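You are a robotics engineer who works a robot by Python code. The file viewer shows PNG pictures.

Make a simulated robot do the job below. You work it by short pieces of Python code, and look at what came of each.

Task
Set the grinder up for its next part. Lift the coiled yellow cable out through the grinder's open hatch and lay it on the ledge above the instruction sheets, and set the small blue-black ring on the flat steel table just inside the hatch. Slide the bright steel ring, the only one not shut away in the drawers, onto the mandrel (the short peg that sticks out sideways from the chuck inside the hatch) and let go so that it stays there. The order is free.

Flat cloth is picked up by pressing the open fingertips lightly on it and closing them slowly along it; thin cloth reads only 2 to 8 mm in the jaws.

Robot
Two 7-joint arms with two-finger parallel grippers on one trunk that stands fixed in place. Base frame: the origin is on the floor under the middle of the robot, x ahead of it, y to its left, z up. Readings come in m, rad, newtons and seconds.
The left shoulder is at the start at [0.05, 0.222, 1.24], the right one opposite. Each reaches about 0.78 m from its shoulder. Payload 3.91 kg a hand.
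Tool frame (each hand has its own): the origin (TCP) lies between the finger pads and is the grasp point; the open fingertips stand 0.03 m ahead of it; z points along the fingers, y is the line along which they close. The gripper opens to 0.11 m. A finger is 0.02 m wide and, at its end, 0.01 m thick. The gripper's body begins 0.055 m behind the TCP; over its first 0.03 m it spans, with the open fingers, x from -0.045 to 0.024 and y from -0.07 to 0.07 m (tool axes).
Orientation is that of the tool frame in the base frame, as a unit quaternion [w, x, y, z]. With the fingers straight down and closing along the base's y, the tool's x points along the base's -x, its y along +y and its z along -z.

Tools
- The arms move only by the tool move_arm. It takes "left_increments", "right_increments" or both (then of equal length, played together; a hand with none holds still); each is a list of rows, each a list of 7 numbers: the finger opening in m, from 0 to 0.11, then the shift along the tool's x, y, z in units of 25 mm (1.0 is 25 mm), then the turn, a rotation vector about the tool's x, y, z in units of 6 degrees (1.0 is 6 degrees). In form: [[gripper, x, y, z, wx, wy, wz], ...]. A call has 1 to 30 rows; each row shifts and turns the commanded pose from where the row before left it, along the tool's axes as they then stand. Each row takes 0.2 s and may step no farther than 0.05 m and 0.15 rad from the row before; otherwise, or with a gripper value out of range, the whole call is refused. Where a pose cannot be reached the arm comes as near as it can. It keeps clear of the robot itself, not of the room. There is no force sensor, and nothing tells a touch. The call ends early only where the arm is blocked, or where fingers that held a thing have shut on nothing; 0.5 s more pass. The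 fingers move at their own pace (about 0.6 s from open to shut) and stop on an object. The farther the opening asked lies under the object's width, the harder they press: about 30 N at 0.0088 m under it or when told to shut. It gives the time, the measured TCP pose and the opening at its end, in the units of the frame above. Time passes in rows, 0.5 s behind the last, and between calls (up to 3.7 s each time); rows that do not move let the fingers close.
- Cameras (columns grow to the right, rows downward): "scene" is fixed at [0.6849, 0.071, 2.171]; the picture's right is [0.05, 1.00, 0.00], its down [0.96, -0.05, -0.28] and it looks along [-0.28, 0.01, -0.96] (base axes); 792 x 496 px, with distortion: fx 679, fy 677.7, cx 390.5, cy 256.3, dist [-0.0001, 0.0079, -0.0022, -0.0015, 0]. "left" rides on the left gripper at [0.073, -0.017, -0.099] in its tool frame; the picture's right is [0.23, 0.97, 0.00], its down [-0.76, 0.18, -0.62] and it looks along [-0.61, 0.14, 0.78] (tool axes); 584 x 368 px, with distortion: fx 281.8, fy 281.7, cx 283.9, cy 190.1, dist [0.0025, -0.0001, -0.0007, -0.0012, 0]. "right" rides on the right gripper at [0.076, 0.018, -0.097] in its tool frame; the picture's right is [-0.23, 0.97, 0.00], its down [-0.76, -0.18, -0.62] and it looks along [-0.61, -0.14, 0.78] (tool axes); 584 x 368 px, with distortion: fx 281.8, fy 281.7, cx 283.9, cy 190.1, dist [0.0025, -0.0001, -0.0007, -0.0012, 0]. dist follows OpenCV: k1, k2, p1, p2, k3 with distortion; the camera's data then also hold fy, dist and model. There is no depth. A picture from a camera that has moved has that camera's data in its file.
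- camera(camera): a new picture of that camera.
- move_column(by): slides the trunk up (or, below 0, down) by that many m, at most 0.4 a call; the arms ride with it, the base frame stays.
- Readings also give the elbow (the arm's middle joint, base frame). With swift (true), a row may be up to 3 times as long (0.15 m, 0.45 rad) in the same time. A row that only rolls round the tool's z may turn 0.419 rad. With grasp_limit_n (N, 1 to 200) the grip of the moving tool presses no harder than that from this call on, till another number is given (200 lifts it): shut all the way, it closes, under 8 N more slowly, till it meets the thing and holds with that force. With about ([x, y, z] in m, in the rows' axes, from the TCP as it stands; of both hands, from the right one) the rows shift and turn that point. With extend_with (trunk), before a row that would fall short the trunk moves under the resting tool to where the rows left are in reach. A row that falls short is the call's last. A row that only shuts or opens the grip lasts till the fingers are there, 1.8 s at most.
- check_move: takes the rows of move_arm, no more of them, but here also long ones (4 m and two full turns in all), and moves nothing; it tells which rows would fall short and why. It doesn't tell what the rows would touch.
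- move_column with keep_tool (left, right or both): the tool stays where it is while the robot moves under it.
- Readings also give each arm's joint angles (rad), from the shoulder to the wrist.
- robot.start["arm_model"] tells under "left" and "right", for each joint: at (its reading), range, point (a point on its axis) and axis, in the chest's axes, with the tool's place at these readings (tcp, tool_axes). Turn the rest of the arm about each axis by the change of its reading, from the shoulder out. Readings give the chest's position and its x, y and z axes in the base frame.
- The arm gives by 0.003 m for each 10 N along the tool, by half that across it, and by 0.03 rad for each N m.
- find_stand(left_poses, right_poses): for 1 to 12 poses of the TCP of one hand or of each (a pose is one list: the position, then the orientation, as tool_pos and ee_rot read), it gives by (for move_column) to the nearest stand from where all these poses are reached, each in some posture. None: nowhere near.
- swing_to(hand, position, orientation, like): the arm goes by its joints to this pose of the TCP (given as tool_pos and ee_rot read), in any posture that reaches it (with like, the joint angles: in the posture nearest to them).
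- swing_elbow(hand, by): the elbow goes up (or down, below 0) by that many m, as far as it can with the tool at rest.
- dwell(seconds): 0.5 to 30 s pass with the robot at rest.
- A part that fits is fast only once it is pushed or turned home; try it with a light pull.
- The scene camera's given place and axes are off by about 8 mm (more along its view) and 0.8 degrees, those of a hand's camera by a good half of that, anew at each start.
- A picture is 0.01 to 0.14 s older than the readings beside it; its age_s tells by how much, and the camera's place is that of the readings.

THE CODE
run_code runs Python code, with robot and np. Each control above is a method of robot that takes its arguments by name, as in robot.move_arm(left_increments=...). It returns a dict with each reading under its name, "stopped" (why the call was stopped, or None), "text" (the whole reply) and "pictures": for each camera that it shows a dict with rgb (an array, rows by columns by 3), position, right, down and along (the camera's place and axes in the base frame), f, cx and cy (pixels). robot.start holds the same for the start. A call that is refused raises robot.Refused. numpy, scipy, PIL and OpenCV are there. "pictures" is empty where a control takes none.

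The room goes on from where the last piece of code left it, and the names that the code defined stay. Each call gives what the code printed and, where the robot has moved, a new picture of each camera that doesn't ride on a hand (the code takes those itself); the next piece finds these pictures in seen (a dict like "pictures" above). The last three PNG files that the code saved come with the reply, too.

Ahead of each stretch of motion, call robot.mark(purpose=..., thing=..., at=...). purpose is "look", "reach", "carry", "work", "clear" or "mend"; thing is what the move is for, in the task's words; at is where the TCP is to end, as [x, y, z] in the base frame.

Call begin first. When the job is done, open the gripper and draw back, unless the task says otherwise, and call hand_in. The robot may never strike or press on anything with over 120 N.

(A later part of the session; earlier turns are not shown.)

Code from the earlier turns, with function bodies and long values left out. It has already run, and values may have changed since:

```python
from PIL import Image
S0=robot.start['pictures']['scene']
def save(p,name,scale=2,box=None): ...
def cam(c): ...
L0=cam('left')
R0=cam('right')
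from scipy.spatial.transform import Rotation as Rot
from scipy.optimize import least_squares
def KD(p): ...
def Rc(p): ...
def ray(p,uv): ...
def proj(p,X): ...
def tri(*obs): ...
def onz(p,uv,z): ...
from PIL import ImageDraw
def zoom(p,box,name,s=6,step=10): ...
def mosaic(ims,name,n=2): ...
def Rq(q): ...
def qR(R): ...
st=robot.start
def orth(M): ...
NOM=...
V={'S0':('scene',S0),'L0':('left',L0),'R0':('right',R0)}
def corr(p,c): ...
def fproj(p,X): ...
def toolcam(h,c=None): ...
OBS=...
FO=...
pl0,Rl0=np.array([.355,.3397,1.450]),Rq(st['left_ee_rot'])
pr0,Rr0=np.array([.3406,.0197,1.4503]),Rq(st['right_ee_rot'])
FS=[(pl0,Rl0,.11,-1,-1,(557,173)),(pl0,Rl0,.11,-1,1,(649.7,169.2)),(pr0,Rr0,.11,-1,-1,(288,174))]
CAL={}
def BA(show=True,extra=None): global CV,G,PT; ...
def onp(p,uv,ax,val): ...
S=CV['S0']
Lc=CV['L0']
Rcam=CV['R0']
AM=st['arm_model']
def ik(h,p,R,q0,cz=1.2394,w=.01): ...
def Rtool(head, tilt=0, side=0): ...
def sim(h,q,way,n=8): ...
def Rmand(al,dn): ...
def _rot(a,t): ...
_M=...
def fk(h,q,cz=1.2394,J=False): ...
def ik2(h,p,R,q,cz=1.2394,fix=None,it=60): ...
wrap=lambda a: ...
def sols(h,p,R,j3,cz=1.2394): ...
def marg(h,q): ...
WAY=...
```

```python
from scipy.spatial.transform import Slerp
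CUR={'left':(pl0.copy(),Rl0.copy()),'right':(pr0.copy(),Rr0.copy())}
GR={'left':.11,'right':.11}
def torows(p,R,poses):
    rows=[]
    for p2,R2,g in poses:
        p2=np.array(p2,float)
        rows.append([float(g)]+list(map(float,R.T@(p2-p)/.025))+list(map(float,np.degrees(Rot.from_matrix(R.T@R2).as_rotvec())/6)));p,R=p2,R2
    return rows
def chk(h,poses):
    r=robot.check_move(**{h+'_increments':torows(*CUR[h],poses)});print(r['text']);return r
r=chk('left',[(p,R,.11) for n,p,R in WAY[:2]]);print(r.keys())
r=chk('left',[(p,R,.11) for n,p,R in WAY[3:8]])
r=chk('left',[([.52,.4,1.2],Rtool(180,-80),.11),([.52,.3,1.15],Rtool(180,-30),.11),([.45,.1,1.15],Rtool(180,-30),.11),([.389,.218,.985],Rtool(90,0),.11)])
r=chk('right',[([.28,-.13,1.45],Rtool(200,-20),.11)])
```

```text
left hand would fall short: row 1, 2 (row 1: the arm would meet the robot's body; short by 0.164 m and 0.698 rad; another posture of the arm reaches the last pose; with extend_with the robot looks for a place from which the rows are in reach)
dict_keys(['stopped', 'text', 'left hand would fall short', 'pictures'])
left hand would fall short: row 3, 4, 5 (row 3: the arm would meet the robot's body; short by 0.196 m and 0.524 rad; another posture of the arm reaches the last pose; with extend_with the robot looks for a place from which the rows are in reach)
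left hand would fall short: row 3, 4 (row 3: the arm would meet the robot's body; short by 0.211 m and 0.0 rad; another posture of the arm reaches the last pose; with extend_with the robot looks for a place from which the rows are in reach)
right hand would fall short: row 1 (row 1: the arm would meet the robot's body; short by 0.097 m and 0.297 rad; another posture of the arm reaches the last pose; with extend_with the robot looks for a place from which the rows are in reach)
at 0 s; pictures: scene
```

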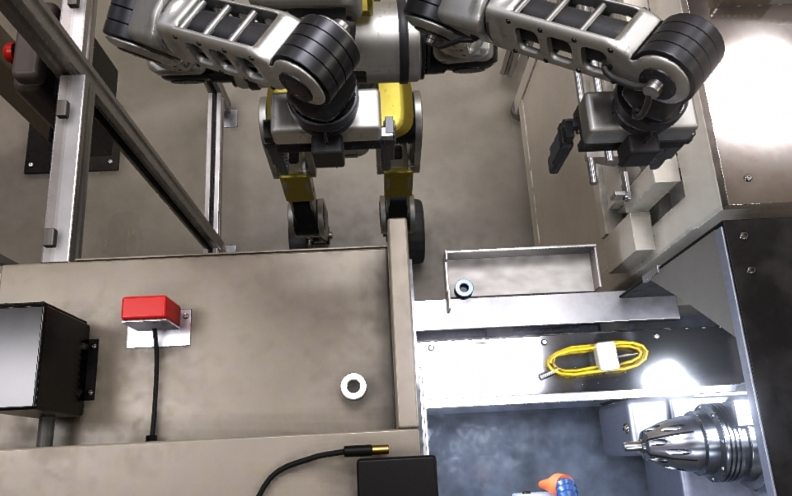

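```python
BOX={'right':([.40,-.47,0],[1.2,.101,1.276]),'wall':([.399,.078,1.2],[.65,.102,1.388]),'upper':([.65,-.47,1.2],[1.2,.101,1.388]),'brick':([.68,.03,1.38],[.8,.118,1.43]),
'low':([.40,.1,0],[.48,.8,.955]),'table':([.48,.1,0],[.615,.8,.977]),'tray':([.32,.185,.93],[.40,.47,.98]),
'doorF':([.405,.50,.95],[.44,.9,1.335]),'doorT':([.41,.508,1.32],[1.,.9,1.338]),'gus1':([.41,.51,1.10],[.48,.53,1.33]),'gus2':([.41,.51,1.18],[.53,.53,1.33]),'gus3':([.41,.51,1.26],[.57,.53,1.33]),
'panel':([-.2,.555,0],[.41,.9,1.275]),'knobs':([-.2,.50,0],[.33,.6,1.1]),'hood':([.39,.62,1.],[1.,.9,1.39]),
'wheel':([.735,.1,.8],[1.,.32,1.25]),'nozzle':([.712,.27,1.07],[.8,.36,1.25]),'chuck':([.63,.485,1.0],[.735,.7,1.10]),'fence':([-.7,-.55,0],[.4,-.455,2.]),'back':([.75,-.5,.8],[1.2,.9,2])}
def handpts(g):
    P=[]
    for s in(-1,1):
        for z in(.02,0,-.02,-.04): P.append([0,s*(g/2+.005),z,.01])
        for z in(-.075,-.10): P.append([0,s*.035,z,.026])
        P.append([0,s*(g/2+.005),-.06,.012])
    P+=[[-.03,0,-.07,.02],[0,0,-.125,.035],[0,0,-.155,.035],[.076,-.017,-.103,.022],[0,0,-.19,.048]]
    return np.array(P)
def spheres(h,q,g=.11,cz=1.2394):
    p,R,pts=fk(h,q,cz);H=handpts(g);C=list(p+H[:,:3]@R.T);r=list(H[:,3])
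    for s in(.5,.75,1):C.append(pts[1]+(pts[3]-pts[1])*s);r.append(.055)
    for s in(.2,.4,.6,.8):C.append(pts[3]+(pts[5]-pts[3])*s);r.append(.045)
    return np.array(C),np.array(r),p
def bdist(C,r,boxes):
    lo=np.array([b[0] for b in boxes.values()]);hi=np.array([b[1] for b in boxes.values()])
    d=np.maximum(lo[None]-C[:,None],C[:,None]-hi[None]);return np.linalg.norm(np.maximum(d,0),axis=2)+np.minimum(d.max(2),0)-r[:,None]
def clear(h,q,g=.11,boxes=None,skip=0):
    boxes=boxes or BOX;C,r,_=spheres(h,q,g);D=bdist(C,r,boxes);i,j=np.unravel_index(D.argmin(),D.shape);return round(float(D[i,j]),3),list(boxes)[j],int(i)
B2=dict(BOX);B2['rhand']=([.25,-.1,1.41],[.40,.095,1.70]);B2['body']=([-.15,-.09,.6],[.14,.09,1.6])
def seg(qa,qb,n=12):
    T=[];cl=[]
    for s in np.linspace(0,1,n):
        C,r,p=spheres('left',qa+(qb-qa)*s);T.append(p);cl.append(bdist(C,r,{k:v for k,v in B2.items() if k!='body'}).min())
    T=np.array(T);d=T[-1]-T[0];s=np.clip((T-T[0])@d/(d@d),0,1);dev=np.linalg.norm(T-T[0]-s[:,None]*d,axis=1)
    return T,dev.max(),min(T[0,2],T[-1,2])-T[:,2].min(),min(cl)
q0=np.array(st['left_joint angles'])
from scipy.optimize import minimize
def cost(x,show=False):
    qv,qe=x[:7],x[7:];c=0
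    for a,b in((q0,qv),(qv,qe)):
        T,dev,sink,cl=seg(a,b);L=np.linalg.norm(np.diff(T,axis=0),axis=1).sum()
        c+=L+2000*(max(0,dev-.14)**2+max(0,sink-.02)**2+max(0,.06-cl)**2)+.01*np.sum((a-b)**2)
        if show:print(np.round(T[::2],2).tolist(),np.round(T[-1],3),'dev',dev,'sink',sink,'clear',cl,'len',L)
    p,R,_=fk('left',qe)
    c+=1.1*np.linalg.norm(p-[.39,.24,1.1])+.1*Rot.from_matrix(R.T@Rtool(80,0)).magnitude()**2+2*(qe[2]+1.95)**2
    return c
rg=_M['left'][5];bd=[(a+.15,b-.15) for a,b in rg]*2
import time;t=time.time()
res=[]
for qv in([1.2,.1,.2,1.3,-.3,.2,2.3],[.9,.2,-.3,1.8,0,-.3,2.3]):
    s=minimize(cost,np.r_[qv,[1.9,.8,-1.95,1.6,-1.3,1.2,2.3]],bounds=bd,method='SLSQP',options=dict(maxiter=60));res.append(s);print(s.fun,np.round(s.x,2),time.time()-t);cost(s.x,True)
for p,R in[([.38,-.26,1.47],Rtool(180,-15)),([.36,-.24,1.47],Rtool(200,-15)),([.40,-.27,1.47],Rtool(200,-20)),([.33,-.22,1.5],Rtool(200,-10))]:
    chk('right',[(p,R,.11)]);sim('right',np.array(st['right_joint angles']),[('park',p,R)])
```

```text
2.0899886630877758 [ 1.7   0.4  -0.45  0.4   1.17  1.86  2.12  1.6   0.62 -1.89  0.62  0.16  1.86  1.76] 4.926155090332031
[[0.36, 0.34, 1.45], [0.34, 0.43, 1.47], [0.31, 0.49, 1.5], [0.31, 0.51, 1.53], [0.34, 0.51, 1.55], [0.41, 0.49, 1.53]] [0.443 0.491 1.505] dev 0.13420728080575775 sink 0.0 clear 0.04241111084776188 len 0.3672933498220746
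[[0.44, 0.49, 1.5], [0.46, 0.42, 1.53], [0.48, 0.33, 1.51], [0.51, 0.27, 1.46], [0.54, 0.22, 1.36], [0.54, 0.21, 1.25]] [0.536 0.221 1.19 ] dev 0.14191782240033618 sink 0.0 clear 0.06148772512003355 len 0.5453530340089972
2.4471969939741496 [ 1.77  0.35 -0.07  0.18  0.86  1.44  0.47  2.45  0.63 -1.95  0.33  2.06 -1.15 -1.76] 9.900432109832764
[[0.36, 0.34, 1.45], [0.35, 0.44, 1.47], [0.34, 0.51, 1.51], [0.35, 0.54, 1.55], [0.39, 0.54, 1.58], [0.47, 0.54, 1.55]] [0.509 0.546 1.522] dev 0.13805483859142267 sink 0.0 clear 0.04236751071079015 len 0.4203560614997696
[[0.51, 0.55, 1.52], [0.55, 0.54, 1.61], [0.59, 0.52, 1.67], [0.62, 0.5, 1.68], [0.63, 0.48, 1.65], [0.61, 0.48, 1.58]] [0.583 0.491 1.547] dev 0.1400643738124191 sink 0.0 clear 0.059849363292547184 len 0.3731175512703738
every row is in reach
park q [ 2.84  0.61 -2.1   1.23 -0.87  1.95 -2.61] err 0.0000 elb [ 0.135 -0.38   1.478] wr [ 0.331 -0.26   1.654]
every row is in reach
park q [ 2.81  0.67 -1.97  1.29 -0.82  1.97 -2.83] err 0.0000 elb [ 0.138 -0.392  1.469] wr [ 0.314 -0.257  1.654]
every row is in reach
park q [ 2.77  0.69 -2.01  1.2  -0.91  1.89 -2.96] err 0.0000 elb [ 0.146 -0.397  1.461] wr [ 0.339 -0.292  1.649]
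right hand would fall short: row 1 (row 1: joint 1, 6 at its end (1 is at the shoulder); short by 0.012 m and 0.017 rad; no clear posture reaches the last pose from here; it does with the tool turned by [0.244, 0.087, 0.052] rad about the base axes; with extend_with the robot looks for a place from which the rows are in reach)
park q [ 2.97  0.49 -2.23  1.18 -0.59  2.01 -2.91] err 0.0051 elb [ 0.109 -0.35   1.503] wr [ 0.3   -0.23   1.683]
at 0 s; pictures: scene
```

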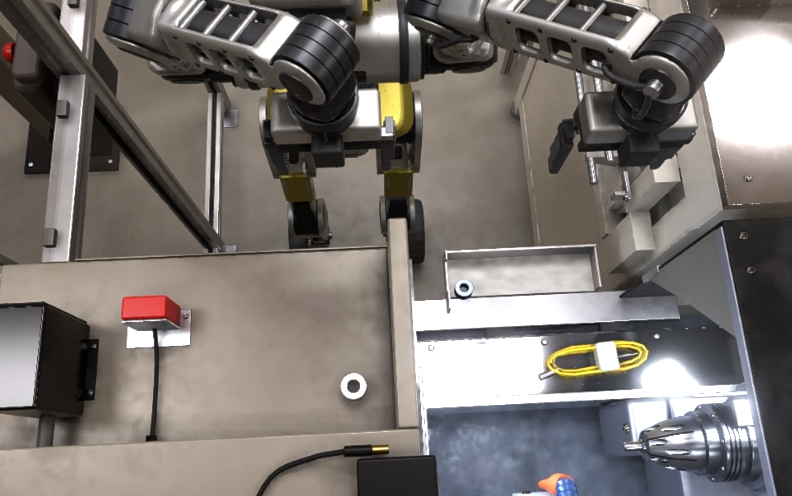

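```python
def wl(a,b,n=8):
    W=np.array([fk('left',a+(b-a)*s)[2][5] for s in np.linspace(0,1,n)]);return np.linalg.norm(np.diff(W,axis=0),axis=1).sum(),W
def costn(x,show=False,mc=.08,md=.16):
    Q=[q0]+list(x.reshape(-1,7));c=0
    for a,b in zip(Q[:-1],Q[1:]):
        T,dev,sink,cl=seg(a,b);L=np.linalg.norm(np.diff(T,axis=0),axis=1).sum()
        c+=L+2000*(max(0,dev-md)**2+max(0,sink-.02)**2+max(0,mc-cl)**2)+.01*np.sum((a-b)**2)
        if show:print('  T',np.round(T[::2],2).tolist(),np.round(T[-1],3),'dev %.3f sink %.3f clear %.3f len %.2f'%(dev,sink,cl,L),'\n  W',np.round(wl(a,b)[1],2).tolist(),'z',fk('left',b)[1][:,2])
    qe=Q[-1];p,R,_=fk('left',qe)
    c+=1.1*np.linalg.norm(p-[.39,.24,1.1])+.15*Rot.from_matrix(R.T@Rtool(80,0)).magnitude()**2+1*max(0,qe[2]+1.6)**2+1*max(0,qe[2]+qe[4]+2)**2+3*max(0,.5-qe[5])**2+3*max(0,.7-qe[3])**2
    return c
B2['rhand']=([.25,-.1,1.41],[.40,.095,1.70])
def seg(qa,qb,n=12):
    T=[];cl=[]
    for s in np.linspace(0,1,n):
        C,r,p=spheres('left',qa+(qb-qa)*s);T.append(p);cl.append(min(bdist(C,r,BOX).min(),bdist(C,r,{'r':B2['rhand']}).min()+.04))
    T=np.array(T);d=T[-1]-T[0];s=np.clip((T-T[0])@d/(d@d),0,1);dev=np.linalg.norm(T-T[0]-s[:,None]*d,axis=1)
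    return T,dev.max(),min(T[0,2],T[-1,2])-T[:,2].min(),min(cl)
rng=np.random.default_rng(0);out=[]
for k in range(8):
    x=np.array([1.2,.6,-1.6,.9,-.6,.8,2])+rng.normal(0,.5,7)
    s=minimize(costn,x,bounds=bd[:7],method='SLSQP',options=dict(maxiter=50));out.append(s)
for s in sorted(out,key=lambda s:s.fun)[:3]: print(s.fun,np.round(s.x,2));costn(s.x,True)
out2=[]
for k in range(5):
    x=np.array([1.3,.2,0,.8,.3,.5,2,1.6,.7,-1.8,1.4,-1,1.2,2])+rng.normal(0,.35,14)
    s=minimize(costn,x,bounds=bd,method='SLSQP',options=dict(maxiter=60));out2.append(s)
out2.sort(key=lambda s:s.fun)
for s in out2[:4]: print(s.fun,np.round(s.x,2));costn(s.x,True)
```

```text
3.928785650233696 [ 2.82  1.1  -1.09  0.58  0.25  1.86  2.85]
  T [[0.36, 0.34, 1.45], [0.21, 0.49, 1.5], [0.03, 0.55, 1.52], [-0.1, 0.51, 1.55], [-0.12, 0.46, 1.6], [-0.05, 0.45, 1.66]] [0.014 0.481 1.661] dev 0.164 sink 0.000 clear 0.079 len 0.80 
  W [[0.36, 0.34, 1.64], [0.24, 0.44, 1.68], [0.12, 0.5, 1.69], [0.04, 0.51, 1.7], [0.0, 0.52, 1.71], [0.01, 0.53, 1.71], [0.05, 0.58, 1.68], [0.1, 0.65, 1.62]] z [-0.4517 -0.867   0.2104]
5.051914367495497 [ 0.97  0.45 -0.37  0.68 -0.92  1.86  2.55]
  T [[0.36, 0.34, 1.45], [0.3, 0.46, 1.44], [0.25, 0.48, 1.49], [0.3, 0.41, 1.54], [0.43, 0.3, 1.49], [0.54, 0.22, 1.26]] [0.539 0.205 1.108] dev 0.180 sink 0.000 clear 0.063 len 0.92 
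  W [[0.36, 0.34, 1.64], [0.38, 0.4, 1.61], [0.4, 0.43, 1.58], [0.44, 0.44, 1.55], [0.49, 0.43, 1.49], [0.55, 0.41, 1.39], [0.58, 0.39, 1.26], [0.57, 0.39, 1.09]] z [-0.1593 -0.984   0.0796]
5.053043417602872 [ 1.01  0.29  0.01  0.89 -1.95  1.86  1.5 ]
  T [[0.36, 0.34, 1.45], [0.28, 0.45, 1.44], [0.24, 0.45, 1.51], [0.31, 0.36, 1.56], [0.48, 0.25, 1.48], [0.59, 0.19, 1.23]] [0.585 0.206 1.076] dev 0.173 sink 0.000 clear 0.063 len 1.02 
  W [[0.36, 0.34, 1.64], [0.38, 0.39, 1.6], [0.41, 0.43, 1.56], [0.44, 0.44, 1.52], [0.48, 0.43, 1.48], [0.52, 0.42, 1.41], [0.56, 0.39, 1.31], [0.57, 0.36, 1.18]] z [ 0.0607 -0.8306 -0.5536]
1.3153583787177965 [ 1.53  0.2   0.02  0.4   0.01  1.86  1.99  2.12  0.89 -1.54  1.13 -0.93  1.86  1.86]
  T [[0.36, 0.34, 1.45], [0.33, 0.43, 1.46], [0.31, 0.47, 1.49], [0.31, 0.47, 1.53], [0.36, 0.42, 1.56], [0.45, 0.35, 1.53]] [0.5   0.317 1.482] dev 0.160 sink 0.000 clear 0.076 len 0.47 
  W [[0.36, 0.34, 1.64], [0.36, 0.37, 1.64], [0.38, 0.39, 1.63], [0.42, 0.38, 1.62], [0.47, 0.37, 1.59], [0.52, 0.35, 1.53], [0.58, 0.34, 1.44], [0.61, 0.34, 1.33]] z [-0.5941 -0.1044  0.7976]
  T [[0.5, 0.32, 1.48], [0.46, 0.26, 1.53], [0.44, 0.21, 1.52], [0.45, 0.19, 1.49], [0.46, 0.21, 1.43], [0.47, 0.26, 1.37]] [0.474 0.296 1.338] dev 0.136 sink 0.000 clear 0.079 len 0.37 
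  W [[0.61, 0.34, 1.33], [0.59, 0.36, 1.4], [0.56, 0.37, 1.46], [0.53, 0.37, 1.5], [0.5, 0.37, 1.52], [0.48, 0.37, 1.53], [0.47, 0.38, 1.52], [0.46, 0.39, 1.5]] z [ 0.0676 -0.5037 -0.8612]
1.5775123377883267 [ 1.93  0.31  0.21  1.23  0.71  1.86  2.77  2.74  0.9  -1.57  1.79 -0.15  1.86  2.52]
  T [[0.36, 0.34, 1.45], [0.32, 0.43, 1.43], [0.27, 0.49, 1.43], [0.21, 0.52, 1.44], [0.16, 0.52, 1.48], [0.15, 0.49, 1.52]] [0.15  0.468 1.543] dev 0.115 sink 0.020 clear 0.082 len 0.39 
  W [[0.36, 0.34, 1.64], [0.34, 0.4, 1.63], [0.31, 0.45, 1.62], [0.28, 0.47, 1.62], [0.26, 0.48, 1.62], [0.26, 0.46, 1.63], [0.27, 0.44, 1.64], [0.3, 0.4, 1.63]] z [-0.8139  0.3464 -0.4665]
  T [[0.15, 0.47, 1.54], [0.07, 0.37, 1.58], [0.03, 0.27, 1.57], [0.04, 0.19, 1.54], [0.08, 0.15, 1.5], [0.13, 0.15, 1.46]] [0.161 0.16  1.435] dev 0.160 sink 0.000 clear 0.080 len 0.51 
  W [[0.3, 0.4, 1.63], [0.24, 0.36, 1.67], [0.2, 0.31, 1.68], [0.17, 0.27, 1.68], [0.16, 0.24, 1.67], [0.17, 0.22, 1.65], [0.18, 0.22, 1.63], [0.2, 0.23, 1.61]] z [-0.2241 -0.3786 -0.898 ]
1.7189052644291025 [ 1.66  0.08  0.06  1.21  0.44  1.86 -0.43  2.74  0.77 -1.46  2.13 -0.26  1.86 -2.66]
  T [[0.36, 0.34, 1.45], [0.32, 0.42, 1.43], [0.27, 0.47, 1.44], [0.23, 0.48, 1.47], [0.22, 0.44, 1.51], [0.24, 0.38, 1.54]] [0.259 0.338 1.543] dev 0.155 sink 0.016 clear 0.075 len 0.39 
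  W [[0.36, 0.34, 1.64], [0.35, 0.39, 1.62], [0.34, 0.42, 1.62], [0.33, 0.42, 1.61], [0.34, 0.41, 1.62], [0.36, 0.38, 1.61], [0.39, 0.33, 1.6], [0.44, 0.28, 1.56]] z [-0.9411  0.3309 -0.069 ]
  T [[0.26, 0.34, 1.54], [0.15, 0.26, 1.56], [0.08, 0.18, 1.53], [0.07, 0.13, 1.47], [0.08, 0.12, 1.41], [0.11, 0.13, 1.36]] [0.128 0.151 1.343] dev 0.151 sink 0.000 clear 0.081 len 0.48 
  W [[0.44, 0.28, 1.56], [0.35, 0.25, 1.62], [0.27, 0.21, 1.64], [0.21, 0.18, 1.64], [0.17, 0.15, 1.62], [0.15, 0.13, 1.59], [0.14, 0.13, 1.56], [0.14, 0.14, 1.53]] z [-0.0632  0.0601 -0.9962]
1.9030331749598282 [ 1.79  0.25 -0.23  0.21  1.01  1.39  0.92  2.69  0.6  -1.61  0.64 -0.74  1.86  1.94]
  T [[0.36, 0.34, 1.45], [0.35, 0.43, 1.48], [0.34, 0.49, 1.53], [0.35, 0.51, 1.58], [0.41, 0.5, 1.61], [0.5, 0.49, 1.58]] [0.546 0.484 1.547] dev 0.161 sink 0.000 clear 0.081 len 0.45 
  W [[0.36, 0.34, 1.64], [0.34, 0.37, 1.66], [0.35, 0.38, 1.67], [0.37, 0.37, 1.67], [0.42, 0.35, 1.65], [0.49, 0.33, 1.6], [0.55, 0.33, 1.52], [0.59, 0.35, 1.42]] z [-0.2513  0.6855  0.6833]
  T [[0.55, 0.48, 1.55], [0.45, 0.4, 1.67], [0.37, 0.29, 1.72], [0.34, 0.21, 1.71], [0.35, 0.18, 1.67], [0.37, 0.22, 1.63]] [0.38  0.256 1.616] dev 0.114 sink 0.000 clear 0.094 len 0.56 
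  W [[0.59, 0.35, 1.42], [0.56, 0.36, 1.5], [0.51, 0.37, 1.56], [0.47, 0.37, 1.62], [0.42, 0.37, 1.66], [0.37, 0.37, 1.69], [0.33, 0.38, 1.71], [0.29, 0.38, 1.73]] z [ 0.4528 -0.6771 -0.5801]
at 0 s; pictures: none, as the robot has not moved
```

```python
def camat(h,p,R):
    t=toolcam(h);q=dict(t);q['position']=np.array(p)+R@t['position'];q['right'],q['down'],q['along']=(R@Rc(t)).T;return q
for p,R in[([.44,-.25,1.48],Rtool(198,-18)),([.45,-.26,1.48],Rtool(195,-20)),([.43,-.25,1.48],Rtool(195,-15)),([.46,-.26,1.48],Rtool(200,-20))]:
    chk('right',[(p,R,.11)]);q=sim('right',np.array(st['right_joint angles']),[('park',p,R)]);print(clear('right',q),fproj(camat('right',p,R),np.array([[.589,.025,1.28],[.5,-.06,1.28]])))
```

```text
every row is in reach
park q [ 2.64  0.52 -1.95  0.95 -0.96  1.94 -3.  ] err 0.0000 elb [ 0.185 -0.354  1.47 ] wr [ 0.384 -0.268  1.661]
(0.046, 'fence', 21) [[461.4976 122.983 ]
 [440.6649  58.1531]]
every row is in reach
park q [ 2.66  0.52 -2.03  0.94 -0.93  1.88 -3.  ] err 0.0000 elb [ 0.181 -0.355  1.473] wr [ 0.387 -0.277  1.659]
(0.045, 'fence', 21) [[484.6971 100.8266]
 [463.8639  31.0682]]
every row is in reach
park q [ 2.69  0.49 -2.05  0.94 -0.88  1.96 -2.97] err 0.0000 elb [ 0.178 -0.347  1.478] wr [ 0.383 -0.263  1.664]
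(0.053, 'fence', 21) [[470.3376 132.1046]
 [443.467   70.278 ]]
right hand would fall short: row 1 (row 1: joint 6, 7 at its end (1 is at the shoulder); short by 0.005 m and 0.0 rad; another posture of the arm reaches the last pose; with extend_with the robot looks for a place from which the rows are in reach)
park q [ 2.47  0.56 -1.62  0.91 -1.21  2.01 -3.  ] err 0.0048 elb [ 0.215 -0.362  1.445] wr [ 0.395 -0.28   1.655]
(0.038, 'fence', 21) [[469.0772 109.5598]
 [455.7645  38.228 ]]
at 0 s; pictures: scene
```

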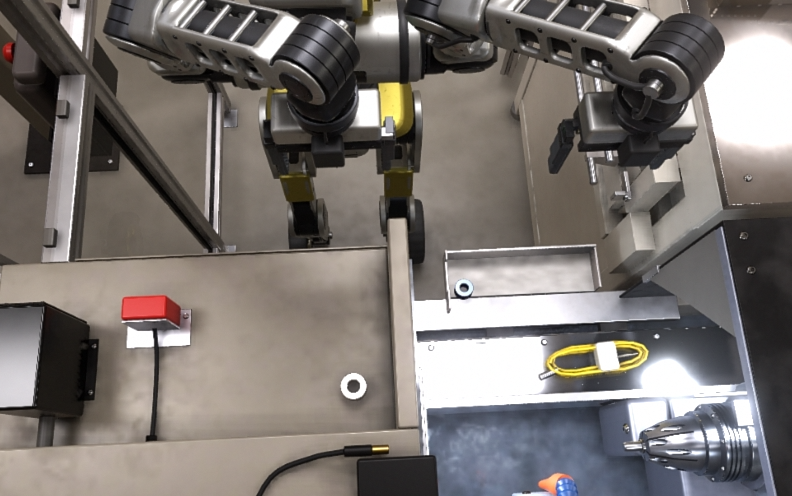

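```python
from scipy.ndimage import gaussian_filter1d
def plan(h,way,v=.042,w=.135,blend=.8,nmin=2):
    """way: list of (p,R,g). Smooth, eased rows through the waypoints."""
    P=[CUR[h][0]]+[np.array(x[0],float) for x in way];Rs=[CUR[h][1]]+[x[1] for x in way];Gs=[GR[h]]+[x[2] for x in way]
    d=[max(np.linalg.norm(P[i+1]-P[i])/v,Rot.from_matrix(Rs[i].T@Rs[i+1]).magnitude()/w,.05) for i in range(len(way))]
    T=np.r_[0,np.cumsum(d)];dt=.02;pad=2*blend
    t=np.arange(-pad-4,T[-1]+pad+4,dt);tc=np.clip(t,0,T[-1])
    pp=np.stack([np.interp(tc,T,np.array(P)[:,k]) for k in range(3)],1);gg=np.interp(tc,T,Gs)
    qq=Slerp(T,Rot.from_matrix(np.array(Rs)))(tc).as_quat()
    for i in range(1,len(qq)):
        if qq[i]@qq[i-1]<0:qq[i]*=-1
    pp=gaussian_filter1d(pp,blend/dt,axis=0,truncate=2,mode='nearest');qq=gaussian_filter1d(qq,blend/dt,axis=0,truncate=2,mode='nearest')
    n=max(nmin,int(np.ceil(T[-1]+pad)));out=[]
    for s in np.linspace(-pad/2,T[-1]+pad/2,n+1)[1:-1]:
        i=int(round((s-t[0])/dt));out.append((pp[i],Rot.from_quat(qq[i]).as_matrix(),float(np.clip(gg[i],0,.11))))
    out.append((P[-1],Rs[-1],Gs[-1]));return out
LAST=dict(st)
def note(r,h):
    global LAST;LAST=r
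    p=np.array(r[h+'_tool_pos']);R=Rq(r[h+'_ee_rot'])
    print('stopped',r['stopped'],'pos',p,'err',np.round((p-CUR[h][0])*1e3,1),'rot err',np.round(np.degrees(Rot.from_matrix(R@CUR[h][1].T).as_rotvec()),2),'grip',r[h+'_grip_width'],'q',r[h+'_joint angles'],'elb',r[h+'_elbow'],'chest',r['chest position'][2])
def go(h,way,check=True,kw={},**k):
    ps=plan(h,way,**k)
    assert len(ps)<=30,len(ps)
    rows=torows(*CUR[h],ps)
    if check:
        c=robot.check_move(**{h+'_increments':rows})
        if 'every row' not in c['text']: print(c['text']);raise RuntimeError('not in reach')
    r=robot.move_arm(**{h+'_increments':rows},**kw);CUR[h]=(ps[-1][0],ps[-1][1]);GR[h]=ps[-1][2];print(len(rows),'rows',end=' ');note(r,h);return r
def shot(name,c):
    p=cam(c);V[name]=(c,p);CV[name]=corr(p,CAL[c]);return p
robot.mark(purpose='clear',thing='the way to the ledge above the instruction sheets',at=[.44,-.25,1.48])
r=go('right',[([.44,-.25,1.48],Rtool(193,-17),.02)])
print(r['text'])
R1=shot('R1','right');save(R1,'r.png')
```

```text
9 rows stopped None pos [ 0.4408 -0.2498  1.4829] err [0.8 0.2 2.9] rot err [ 0.04 -0.12  0.  ] grip 0.0193 q [2.676, 0.482, -2.054, 0.92, -0.904, 1.927, -2.957] elb [0.1824, -0.3427, 1.4798] chest 1.2397
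time_s: 2.5
left_tool_pos: [0.3551, 0.3396, 1.4503]
left_ee_rot: [0.0, 0.001, 1.0, 0.0]
left_grip_width: 0.11
left_joint angles: [2.721, -0.276, 2.009, 1.126, 0.553, 2.009, 2.309]
left_elbow: [0.1757, 0.1576, 1.5031]
right_tool_pos: [0.4408, -0.2498, 1.4829]
right_ee_rot: [0.148, -0.112, 0.983, 0.017]
right_grip_width: 0.0193
right_joint angles: [2.676, 0.482, -2.054, 0.92, -0.904, 1.927, -2.957]
right_elbow: [0.1824, -0.3427, 1.4798]
right joints allow a turn about the tool's z of: [6.109, 0.0]
trunk travel left (down, up): [-0.482, 0.0]
chest position: [-0.0003, 0.0007, 1.2397]
chest axes: [[1.0, 0.0, 0.0002], [0.0, 1.0, -0.0001], [-0.0002, 0.0001, 1.0]]
at 2 s; pictures: scene, r.png
```

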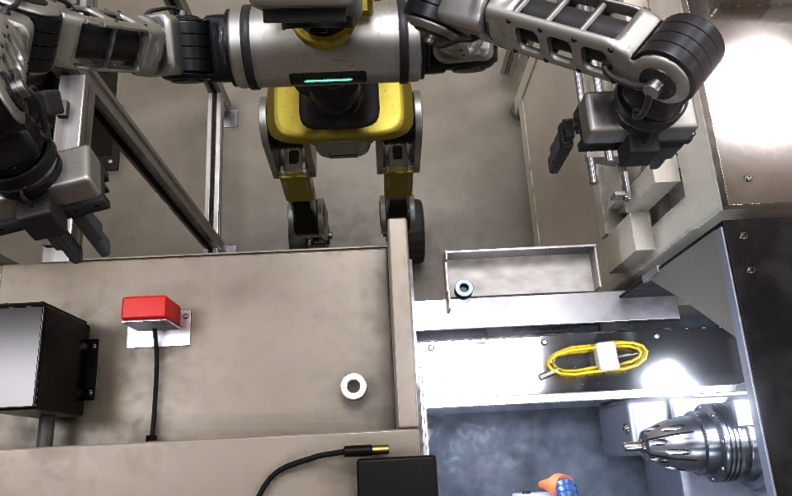

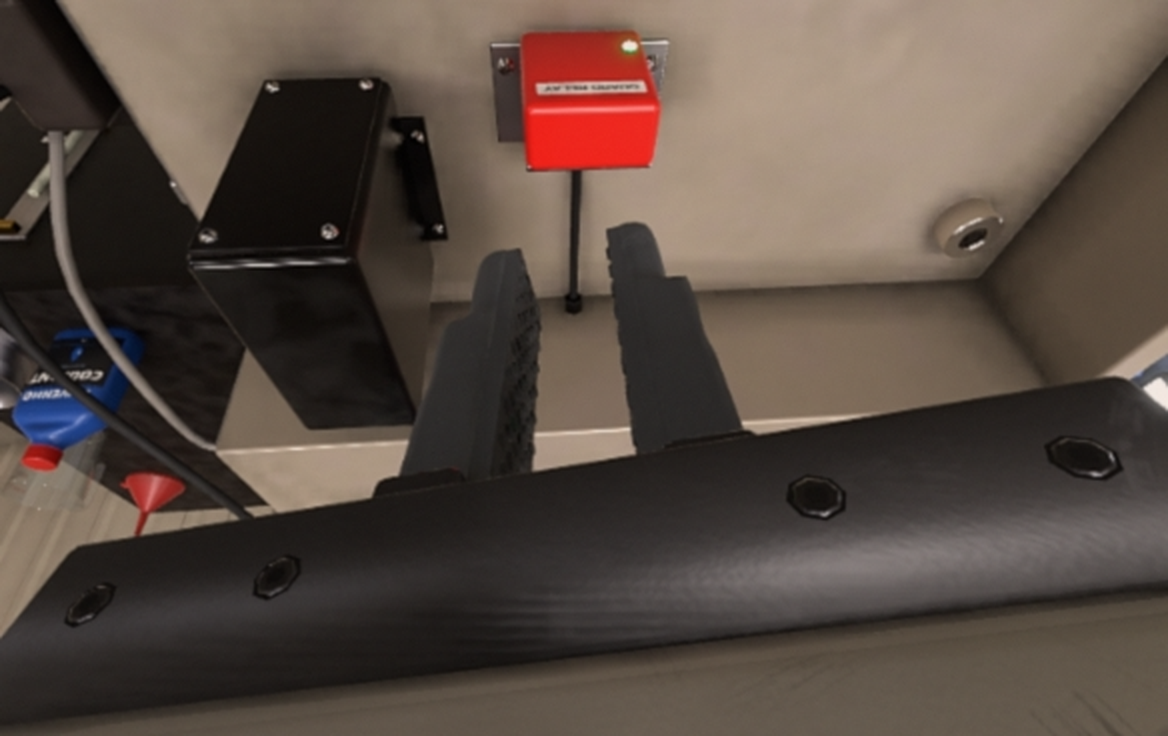

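```python
def Z(p,box,s=9,step=10): 
    im=zoom(p,box,'/tmp/z.png',s,step);return im
mosaic([Z(R1,(455,85,515,145),12),Z(R1,(295,5,355,65),12),Z(S0,(150,290,210,350),12),Z(R1,(85,30,235,150),5,20),Z(S0,(0,290,120,410),6,20)],'m.png',3)
```

```text
at 2 s; pictures: z.png
```

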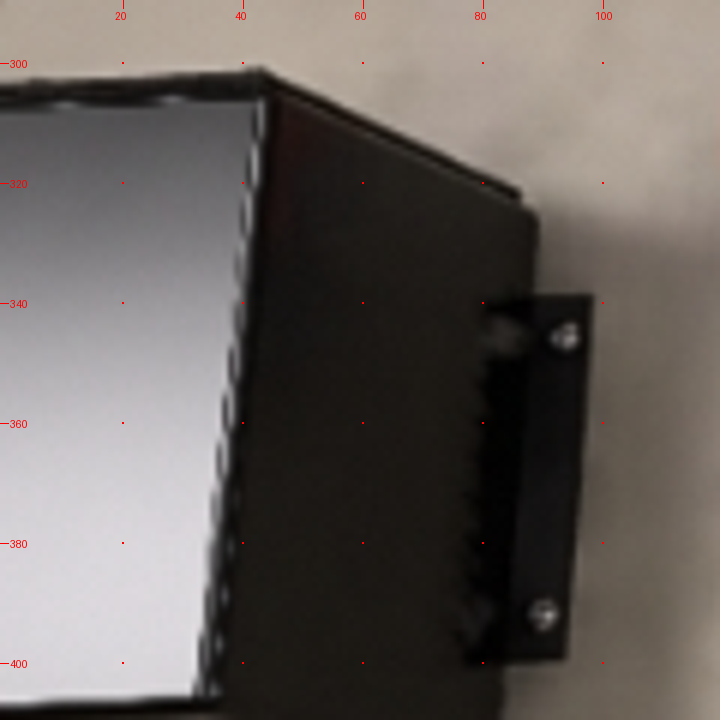

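```python
def Z(p,box,s=9,step=10,gamma=1,over=None):
    box=tuple(int(round(b)) for b in box)
    a=np.asarray(p['rgb']).astype(float)
    im=Image.fromarray((255*(a/255)**gamma).astype(np.uint8)).crop(box)
    im=im.resize((im.width*s,im.height*s),Image.BICUBIC);d=ImageDraw.Draw(im)
    for u in range((box[0]//step+1)*step,box[2],step):
        x=(u-box[0]+.5)*s; d.line([(x,0),(x,8)],fill=(255,0,0)); d.text((x-8,10),str(u),fill=(255,0,0))
        for v in range((box[1]//step+1)*step,box[3],step):
            y=(v-box[1]+.5)*s; d.rectangle([x-.5,y-.5,x+.5,y+.5],fill=(255,0,0))
    for v in range((box[1]//step+1)*step,box[3],step):
        y=(v-box[1]+.5)*s; d.line([(0,y),(8,y)],fill=(255,0,0)); d.text((10,y-5),str(v),fill=(255,0,0))
    if over is not None:
        for u,v in np.atleast_2d(over):
            x=(u-box[0]+.5)*s;y=(v-box[1]+.5)*s;d.ellipse([x-1.2,y-1.2,x+1.2,y+1.2],fill=(0,255,0))
    return im
mosaic([Z(R1,(455,85,515,145),12),Z(R1,(295,5,355,65),12),Z(S0,(150,290,210,350),12),Z(R1,(170,50,250,130),9)],'m.png',2)
```

```text
at 2 s; pictures: m.png
```

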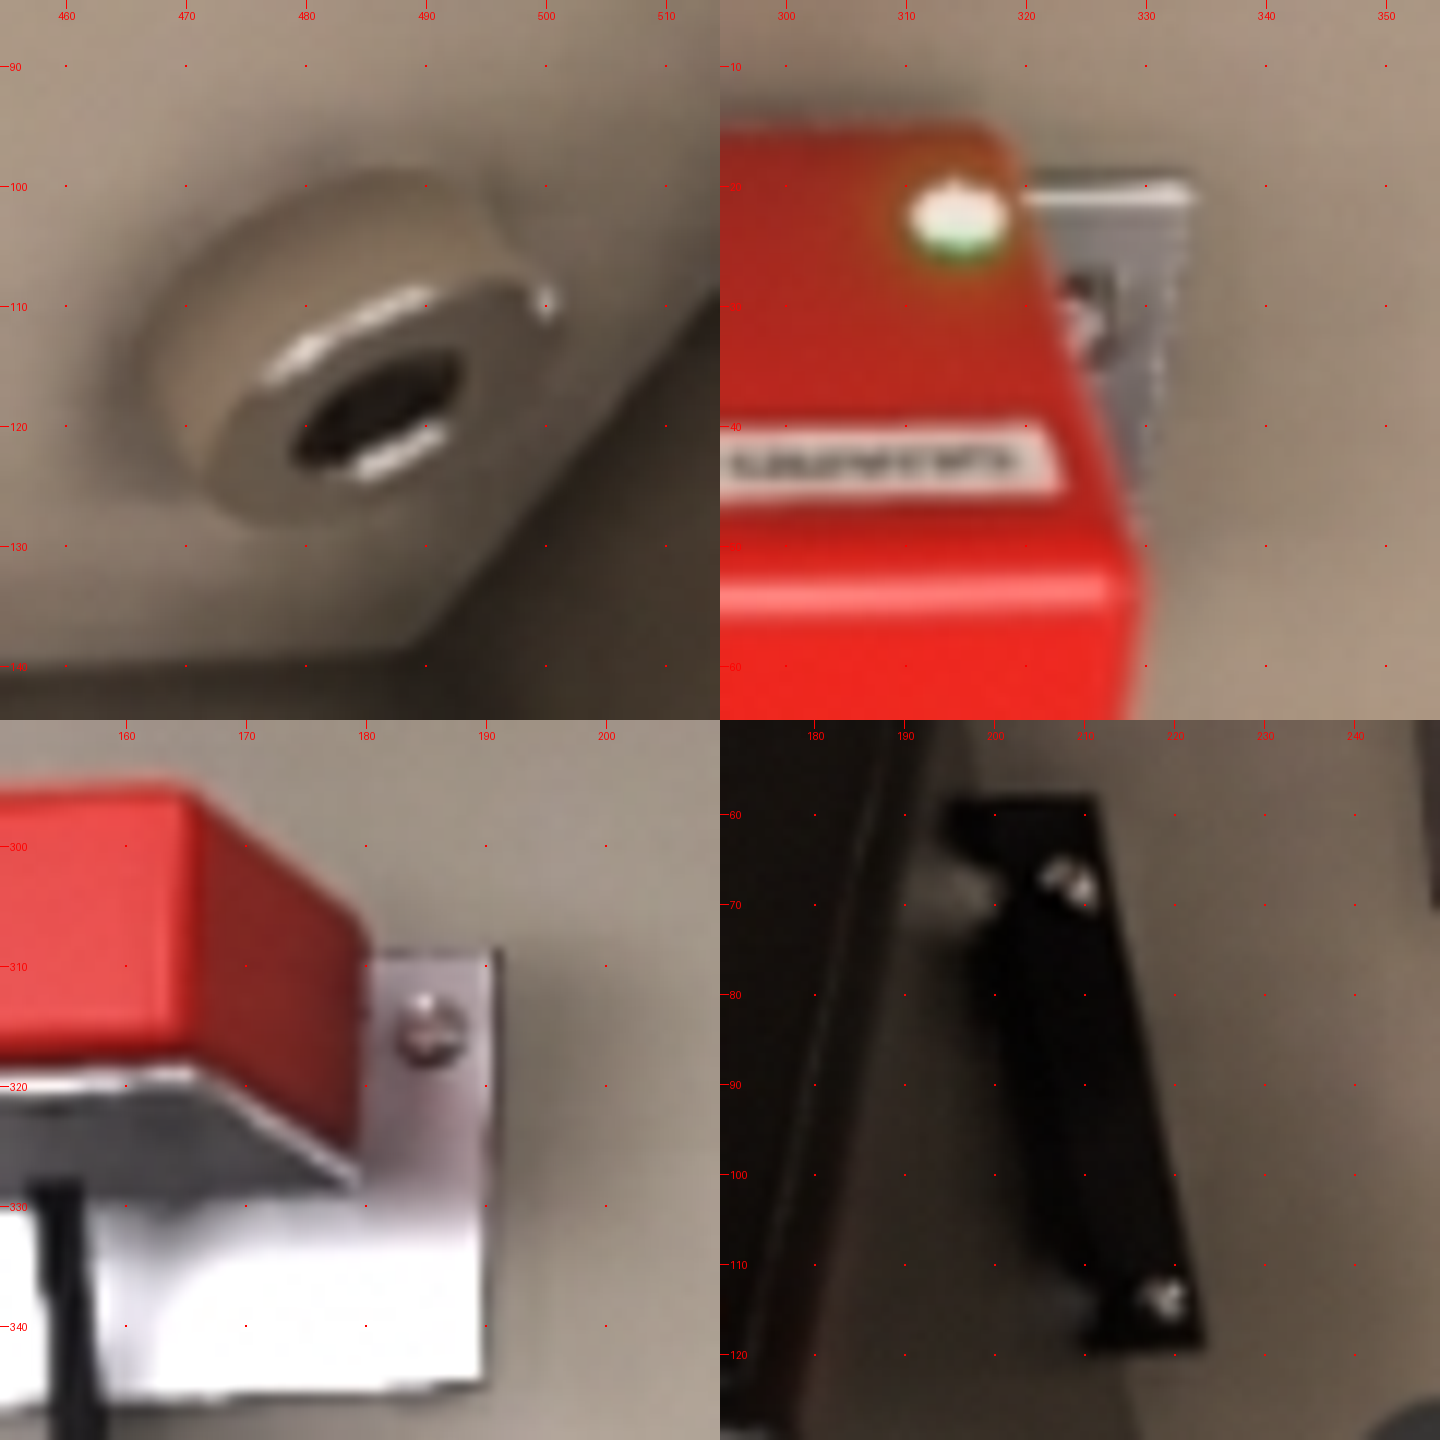

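```python
OBS['steel']={'S0':(353,385.6),'R1':(486.2,118.7)}
OBS['plateC']={'S0':(190.8,309),'R1':(333.8,21.3)}
OBS['bs1']={'S0':(93.7,345.4),'R1':(208.3,67.8)}
OBS['bs2']={'S0':(90,391.8),'R1':(218.6,113.8)}
OBS['bc1']={'S0':(98.5,338.7),'R1':(211.3,57.8)}
OBS['bc2']={'S0':(94,399.5),'R1':(223.6,119.6)}
BA()
print(onp(CV['R1'],(488.5,139),0,.65),onp(CV['R1'],(488.5,139),1,.079))
qv=np.array([1.55,0.22,0.02,0.42,0.01,1.86,1.99]);qe=np.array([2.18,0.87,-1.56,1.13,-0.93,1.86,1.86])
costn(np.r_[qv,qe],True)
def swing(h,q):
    p,R,_=fk(h,q);r=robot.swing_to(hand=h,position=list(map(float,p)),orientation=list(map(float,qR(R))),like=list(map(float,q)))
    CUR[h]=(p,R);note(r,h);print('t',r['time_s']);return r
robot.mark(purpose='reach',thing='small blue-black ring',at=[.389,.2185,.985])
r=swing('left',qv)
```

```text
cost 11.369702578532287 {'scene': array([-0.0059, -0.0026,  0.0031,  0.0043,  0.0042, -0.0007]), 'left': array([ 0.0003,  0.002 ,  0.0048, -0.0013, -0.0046,  0.0004]), 'right': array([-0.0018,  0.0092,  0.0066,  0.0007,  0.008 , -0.0007])} finger [0.0097 0.0013 0.0289] [0.0029 0.004  0.0025 0.0047 0.0032 0.0023 0.0007 0.0015 0.0019 0.004  0.0039 0.0026 0.0005 0.0015 0.0019 0.004  0.0031 0.0025 0.0002 0.0004 0.0023]
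blue [0.3887 0.2187 0.9694] [0.0017 0.0015 0.0055] {'S0': [-0.2, -0.1], 'L0': [0.1, 0.2], 'R0': [0.0, -0.1]}
screwL [0.4971 0.1505 0.977 ] [0.0019 0.0015 0.0054] {'S0': [0.1, 0.1], 'L0': [-0.1, -0.1]}
screwM [0.4972 0.3511 0.9767] [0.0019 0.002  0.0055] {'S0': [-0.1, 0.1], 'L0': [-0.0, -0.0], 'R0': [0.1, -0.1]}
plug [0.5597 0.3341 0.9915] [0.002  0.0019 0.0052] {'S0': [-0.2, 0.0], 'L0': [0.0, 0.2], 'R0': [0.1, -0.2]}
screwB [0.653  0.4756 0.9734] [0.0025 0.0027 0.0057] {'S0': [0.1, 0.1], 'L0': [-0.3, -0.3], 'R0': [0.2, -0.0]}
mtip [0.6816 0.442  1.0509] [0.0022 0.0023 0.005 ] {'S0': [-0.1, 0.0], 'L0': [0.2, 0.1]}
trayNR [0.3234 0.4657 0.9821] [0.0019 0.0031 0.0081] {'S0': [0.1, 0.0], 'L0': [-0.1, -0.0]}
trayFR [0.4007 0.4678 0.9731] [0.0019 0.0029 0.0071] {'S0': [0.3, 0.0], 'L0': [-0.3, -0.2]}
tapeC [0.5301 0.4545 0.996 ] [0.002  0.0025 0.0054] {'S0': [-0.1, -0.2], 'L0': [0.3, 0.0], 'R0': [-0.1, 0.2]}
wallL [0.3991 0.0795 1.3868] [0.0008 0.0006 0.0026] {'S0': [0.4, -0.1], 'R0': [-0.2, 0.1]}
wallR [0.3996 0.1013 1.3865] [0.0008 0.0007 0.0026] {'S0': [-0.8, 0.3], 'R0': [0.4, -0.1]}
ledgeC [0.3986 0.0781 1.2758] [0.0009 0.0007 0.0031] {'S0': [0.1, -0.0], 'R0': [-0.1, 0.0]}
steel [0.5901 0.0259 1.2943] [0.0011 0.0011 0.0027] {'S0': [0.0, -0.0], 'R1': [-0.0, 0.0]}
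plateC [ 0.4764 -0.1872  1.2787] [0.0011 0.0009 0.0026] {'S0': [0.0, -0.0], 'R1': [-0.0, 0.0]}
bs1 [ 0.5193 -0.3122  1.2793] [0.0014 0.0013 0.0029] {'S0': [0.0, -0.0], 'R1': [-0.0, 0.0]}
bs2 [ 0.5795 -0.3124  1.2793] [0.0015 0.0013 0.0028] {'S0': [0.2, -0.0], 'R1': [-0.2, 0.1]}
bc1 [ 0.5102 -0.3076  1.2767] [0.0014 0.0012 0.0029] {'S0': [0.1, -0.0], 'R1': [-0.1, 0.0]}
bc2 [ 0.5895 -0.3076  1.2781] [0.0015 0.0013 0.0028] {'S0': [-0.2, 0.0], 'R1': [0.2, -0.1]}
[0.65   0.0778 1.2732] [0.6511 0.079  1.2722]
  T [[0.36, 0.34, 1.45], [0.33, 0.43, 1.46], [0.3, 0.48, 1.49], [0.3, 0.47, 1.53], [0.34, 0.43, 1.56], [0.44, 0.36, 1.54]] [0.488 0.326 1.493] dev 0.167 sink 0.000 clear 0.077 len 0.47 
  W [[0.36, 0.34, 1.64], [0.36, 0.38, 1.64], [0.38, 0.39, 1.63], [0.41, 0.39, 1.62], [0.46, 0.38, 1.59], [0.51, 0.36, 1.54], [0.57, 0.35, 1.46], [0.61, 0.35, 1.35]] z [-0.6249 -0.1178  0.7717]
  T [[0.49, 0.33, 1.49], [0.45, 0.26, 1.54], [0.43, 0.21, 1.54], [0.44, 0.19, 1.5], [0.45, 0.21, 1.45], [0.47, 0.26, 1.39]] [0.469 0.29  1.357] dev 0.144 sink 0.000 clear 0.086 len 0.37 
  W [[0.61, 0.35, 1.35], [0.58, 0.37, 1.42], [0.55, 0.37, 1.48], [0.52, 0.37, 1.52], [0.49, 0.37, 1.54], [0.47, 0.36, 1.55], [0.46, 0.37, 1.54], [0.45, 0.38, 1.52]] z [ 0.098  -0.4859 -0.8685]
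Traceback (most recent call last):
  File "code16", line 16, in <module>
    r=swing('left',qv)
  File "code16", line 13, in swing
    p,R,_=fk(h,q);r=robot.swing_to(hand=h,position=list(map(float,p)),orientation=list(map(float,qR(R))),like=list(map(float,q)))
                    ~~~~~~~~~~~~~~^^^^^^^^^^^^^^^^^^^^^^^^^^^^^^^^^^^^^^^^^^^^^^^^^^^^^^^^^^^^^^^^^^^^^^^^^^^^^^^^^^^^^^^^^^^^^^^
Refused: it found no way there; nothing moved
at 2 s; pictures: scene
```

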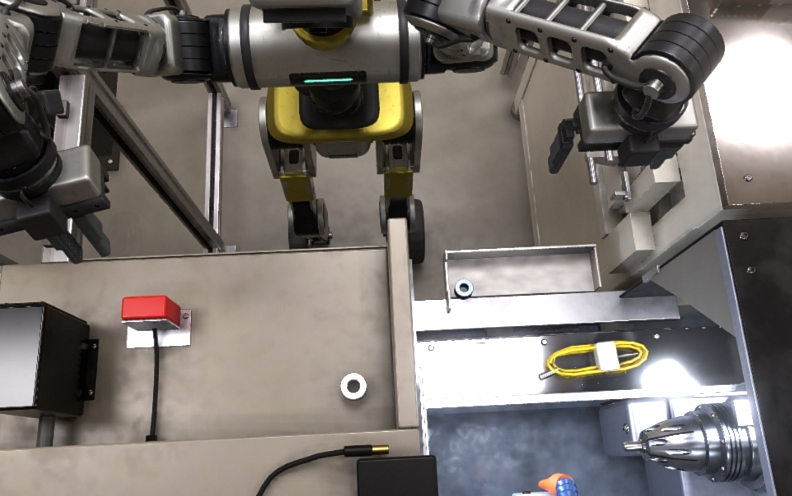

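```python
p=np.array([.47,.30,1.41]);R=Rtool(75,-10,15)
s=sols('left',p,R,-1.9);print(s,R[:,2],fk('left',s[1])[2][[3,5]],clear('left',s[1]))
try:
    r=swing('left',s[1])
except robot.Refused as e: print(e)
```

```text
(array([ 2.4745,  0.7054, -1.9   ,  1.0083,  2.1734, -1.8833, -1.4157]), array([ 2.4745,  0.7054, -1.9   ,  1.0083, -0.9682,  1.8833,  1.7258])) [ 0.2066 -0.229  -0.9513] [[0.2029 0.4007 1.4229]
 [0.4308 0.3435 1.5906]] (0.159, 'panel', 21)
it found no way there; nothing moved
at 2 s; pictures: scene
```

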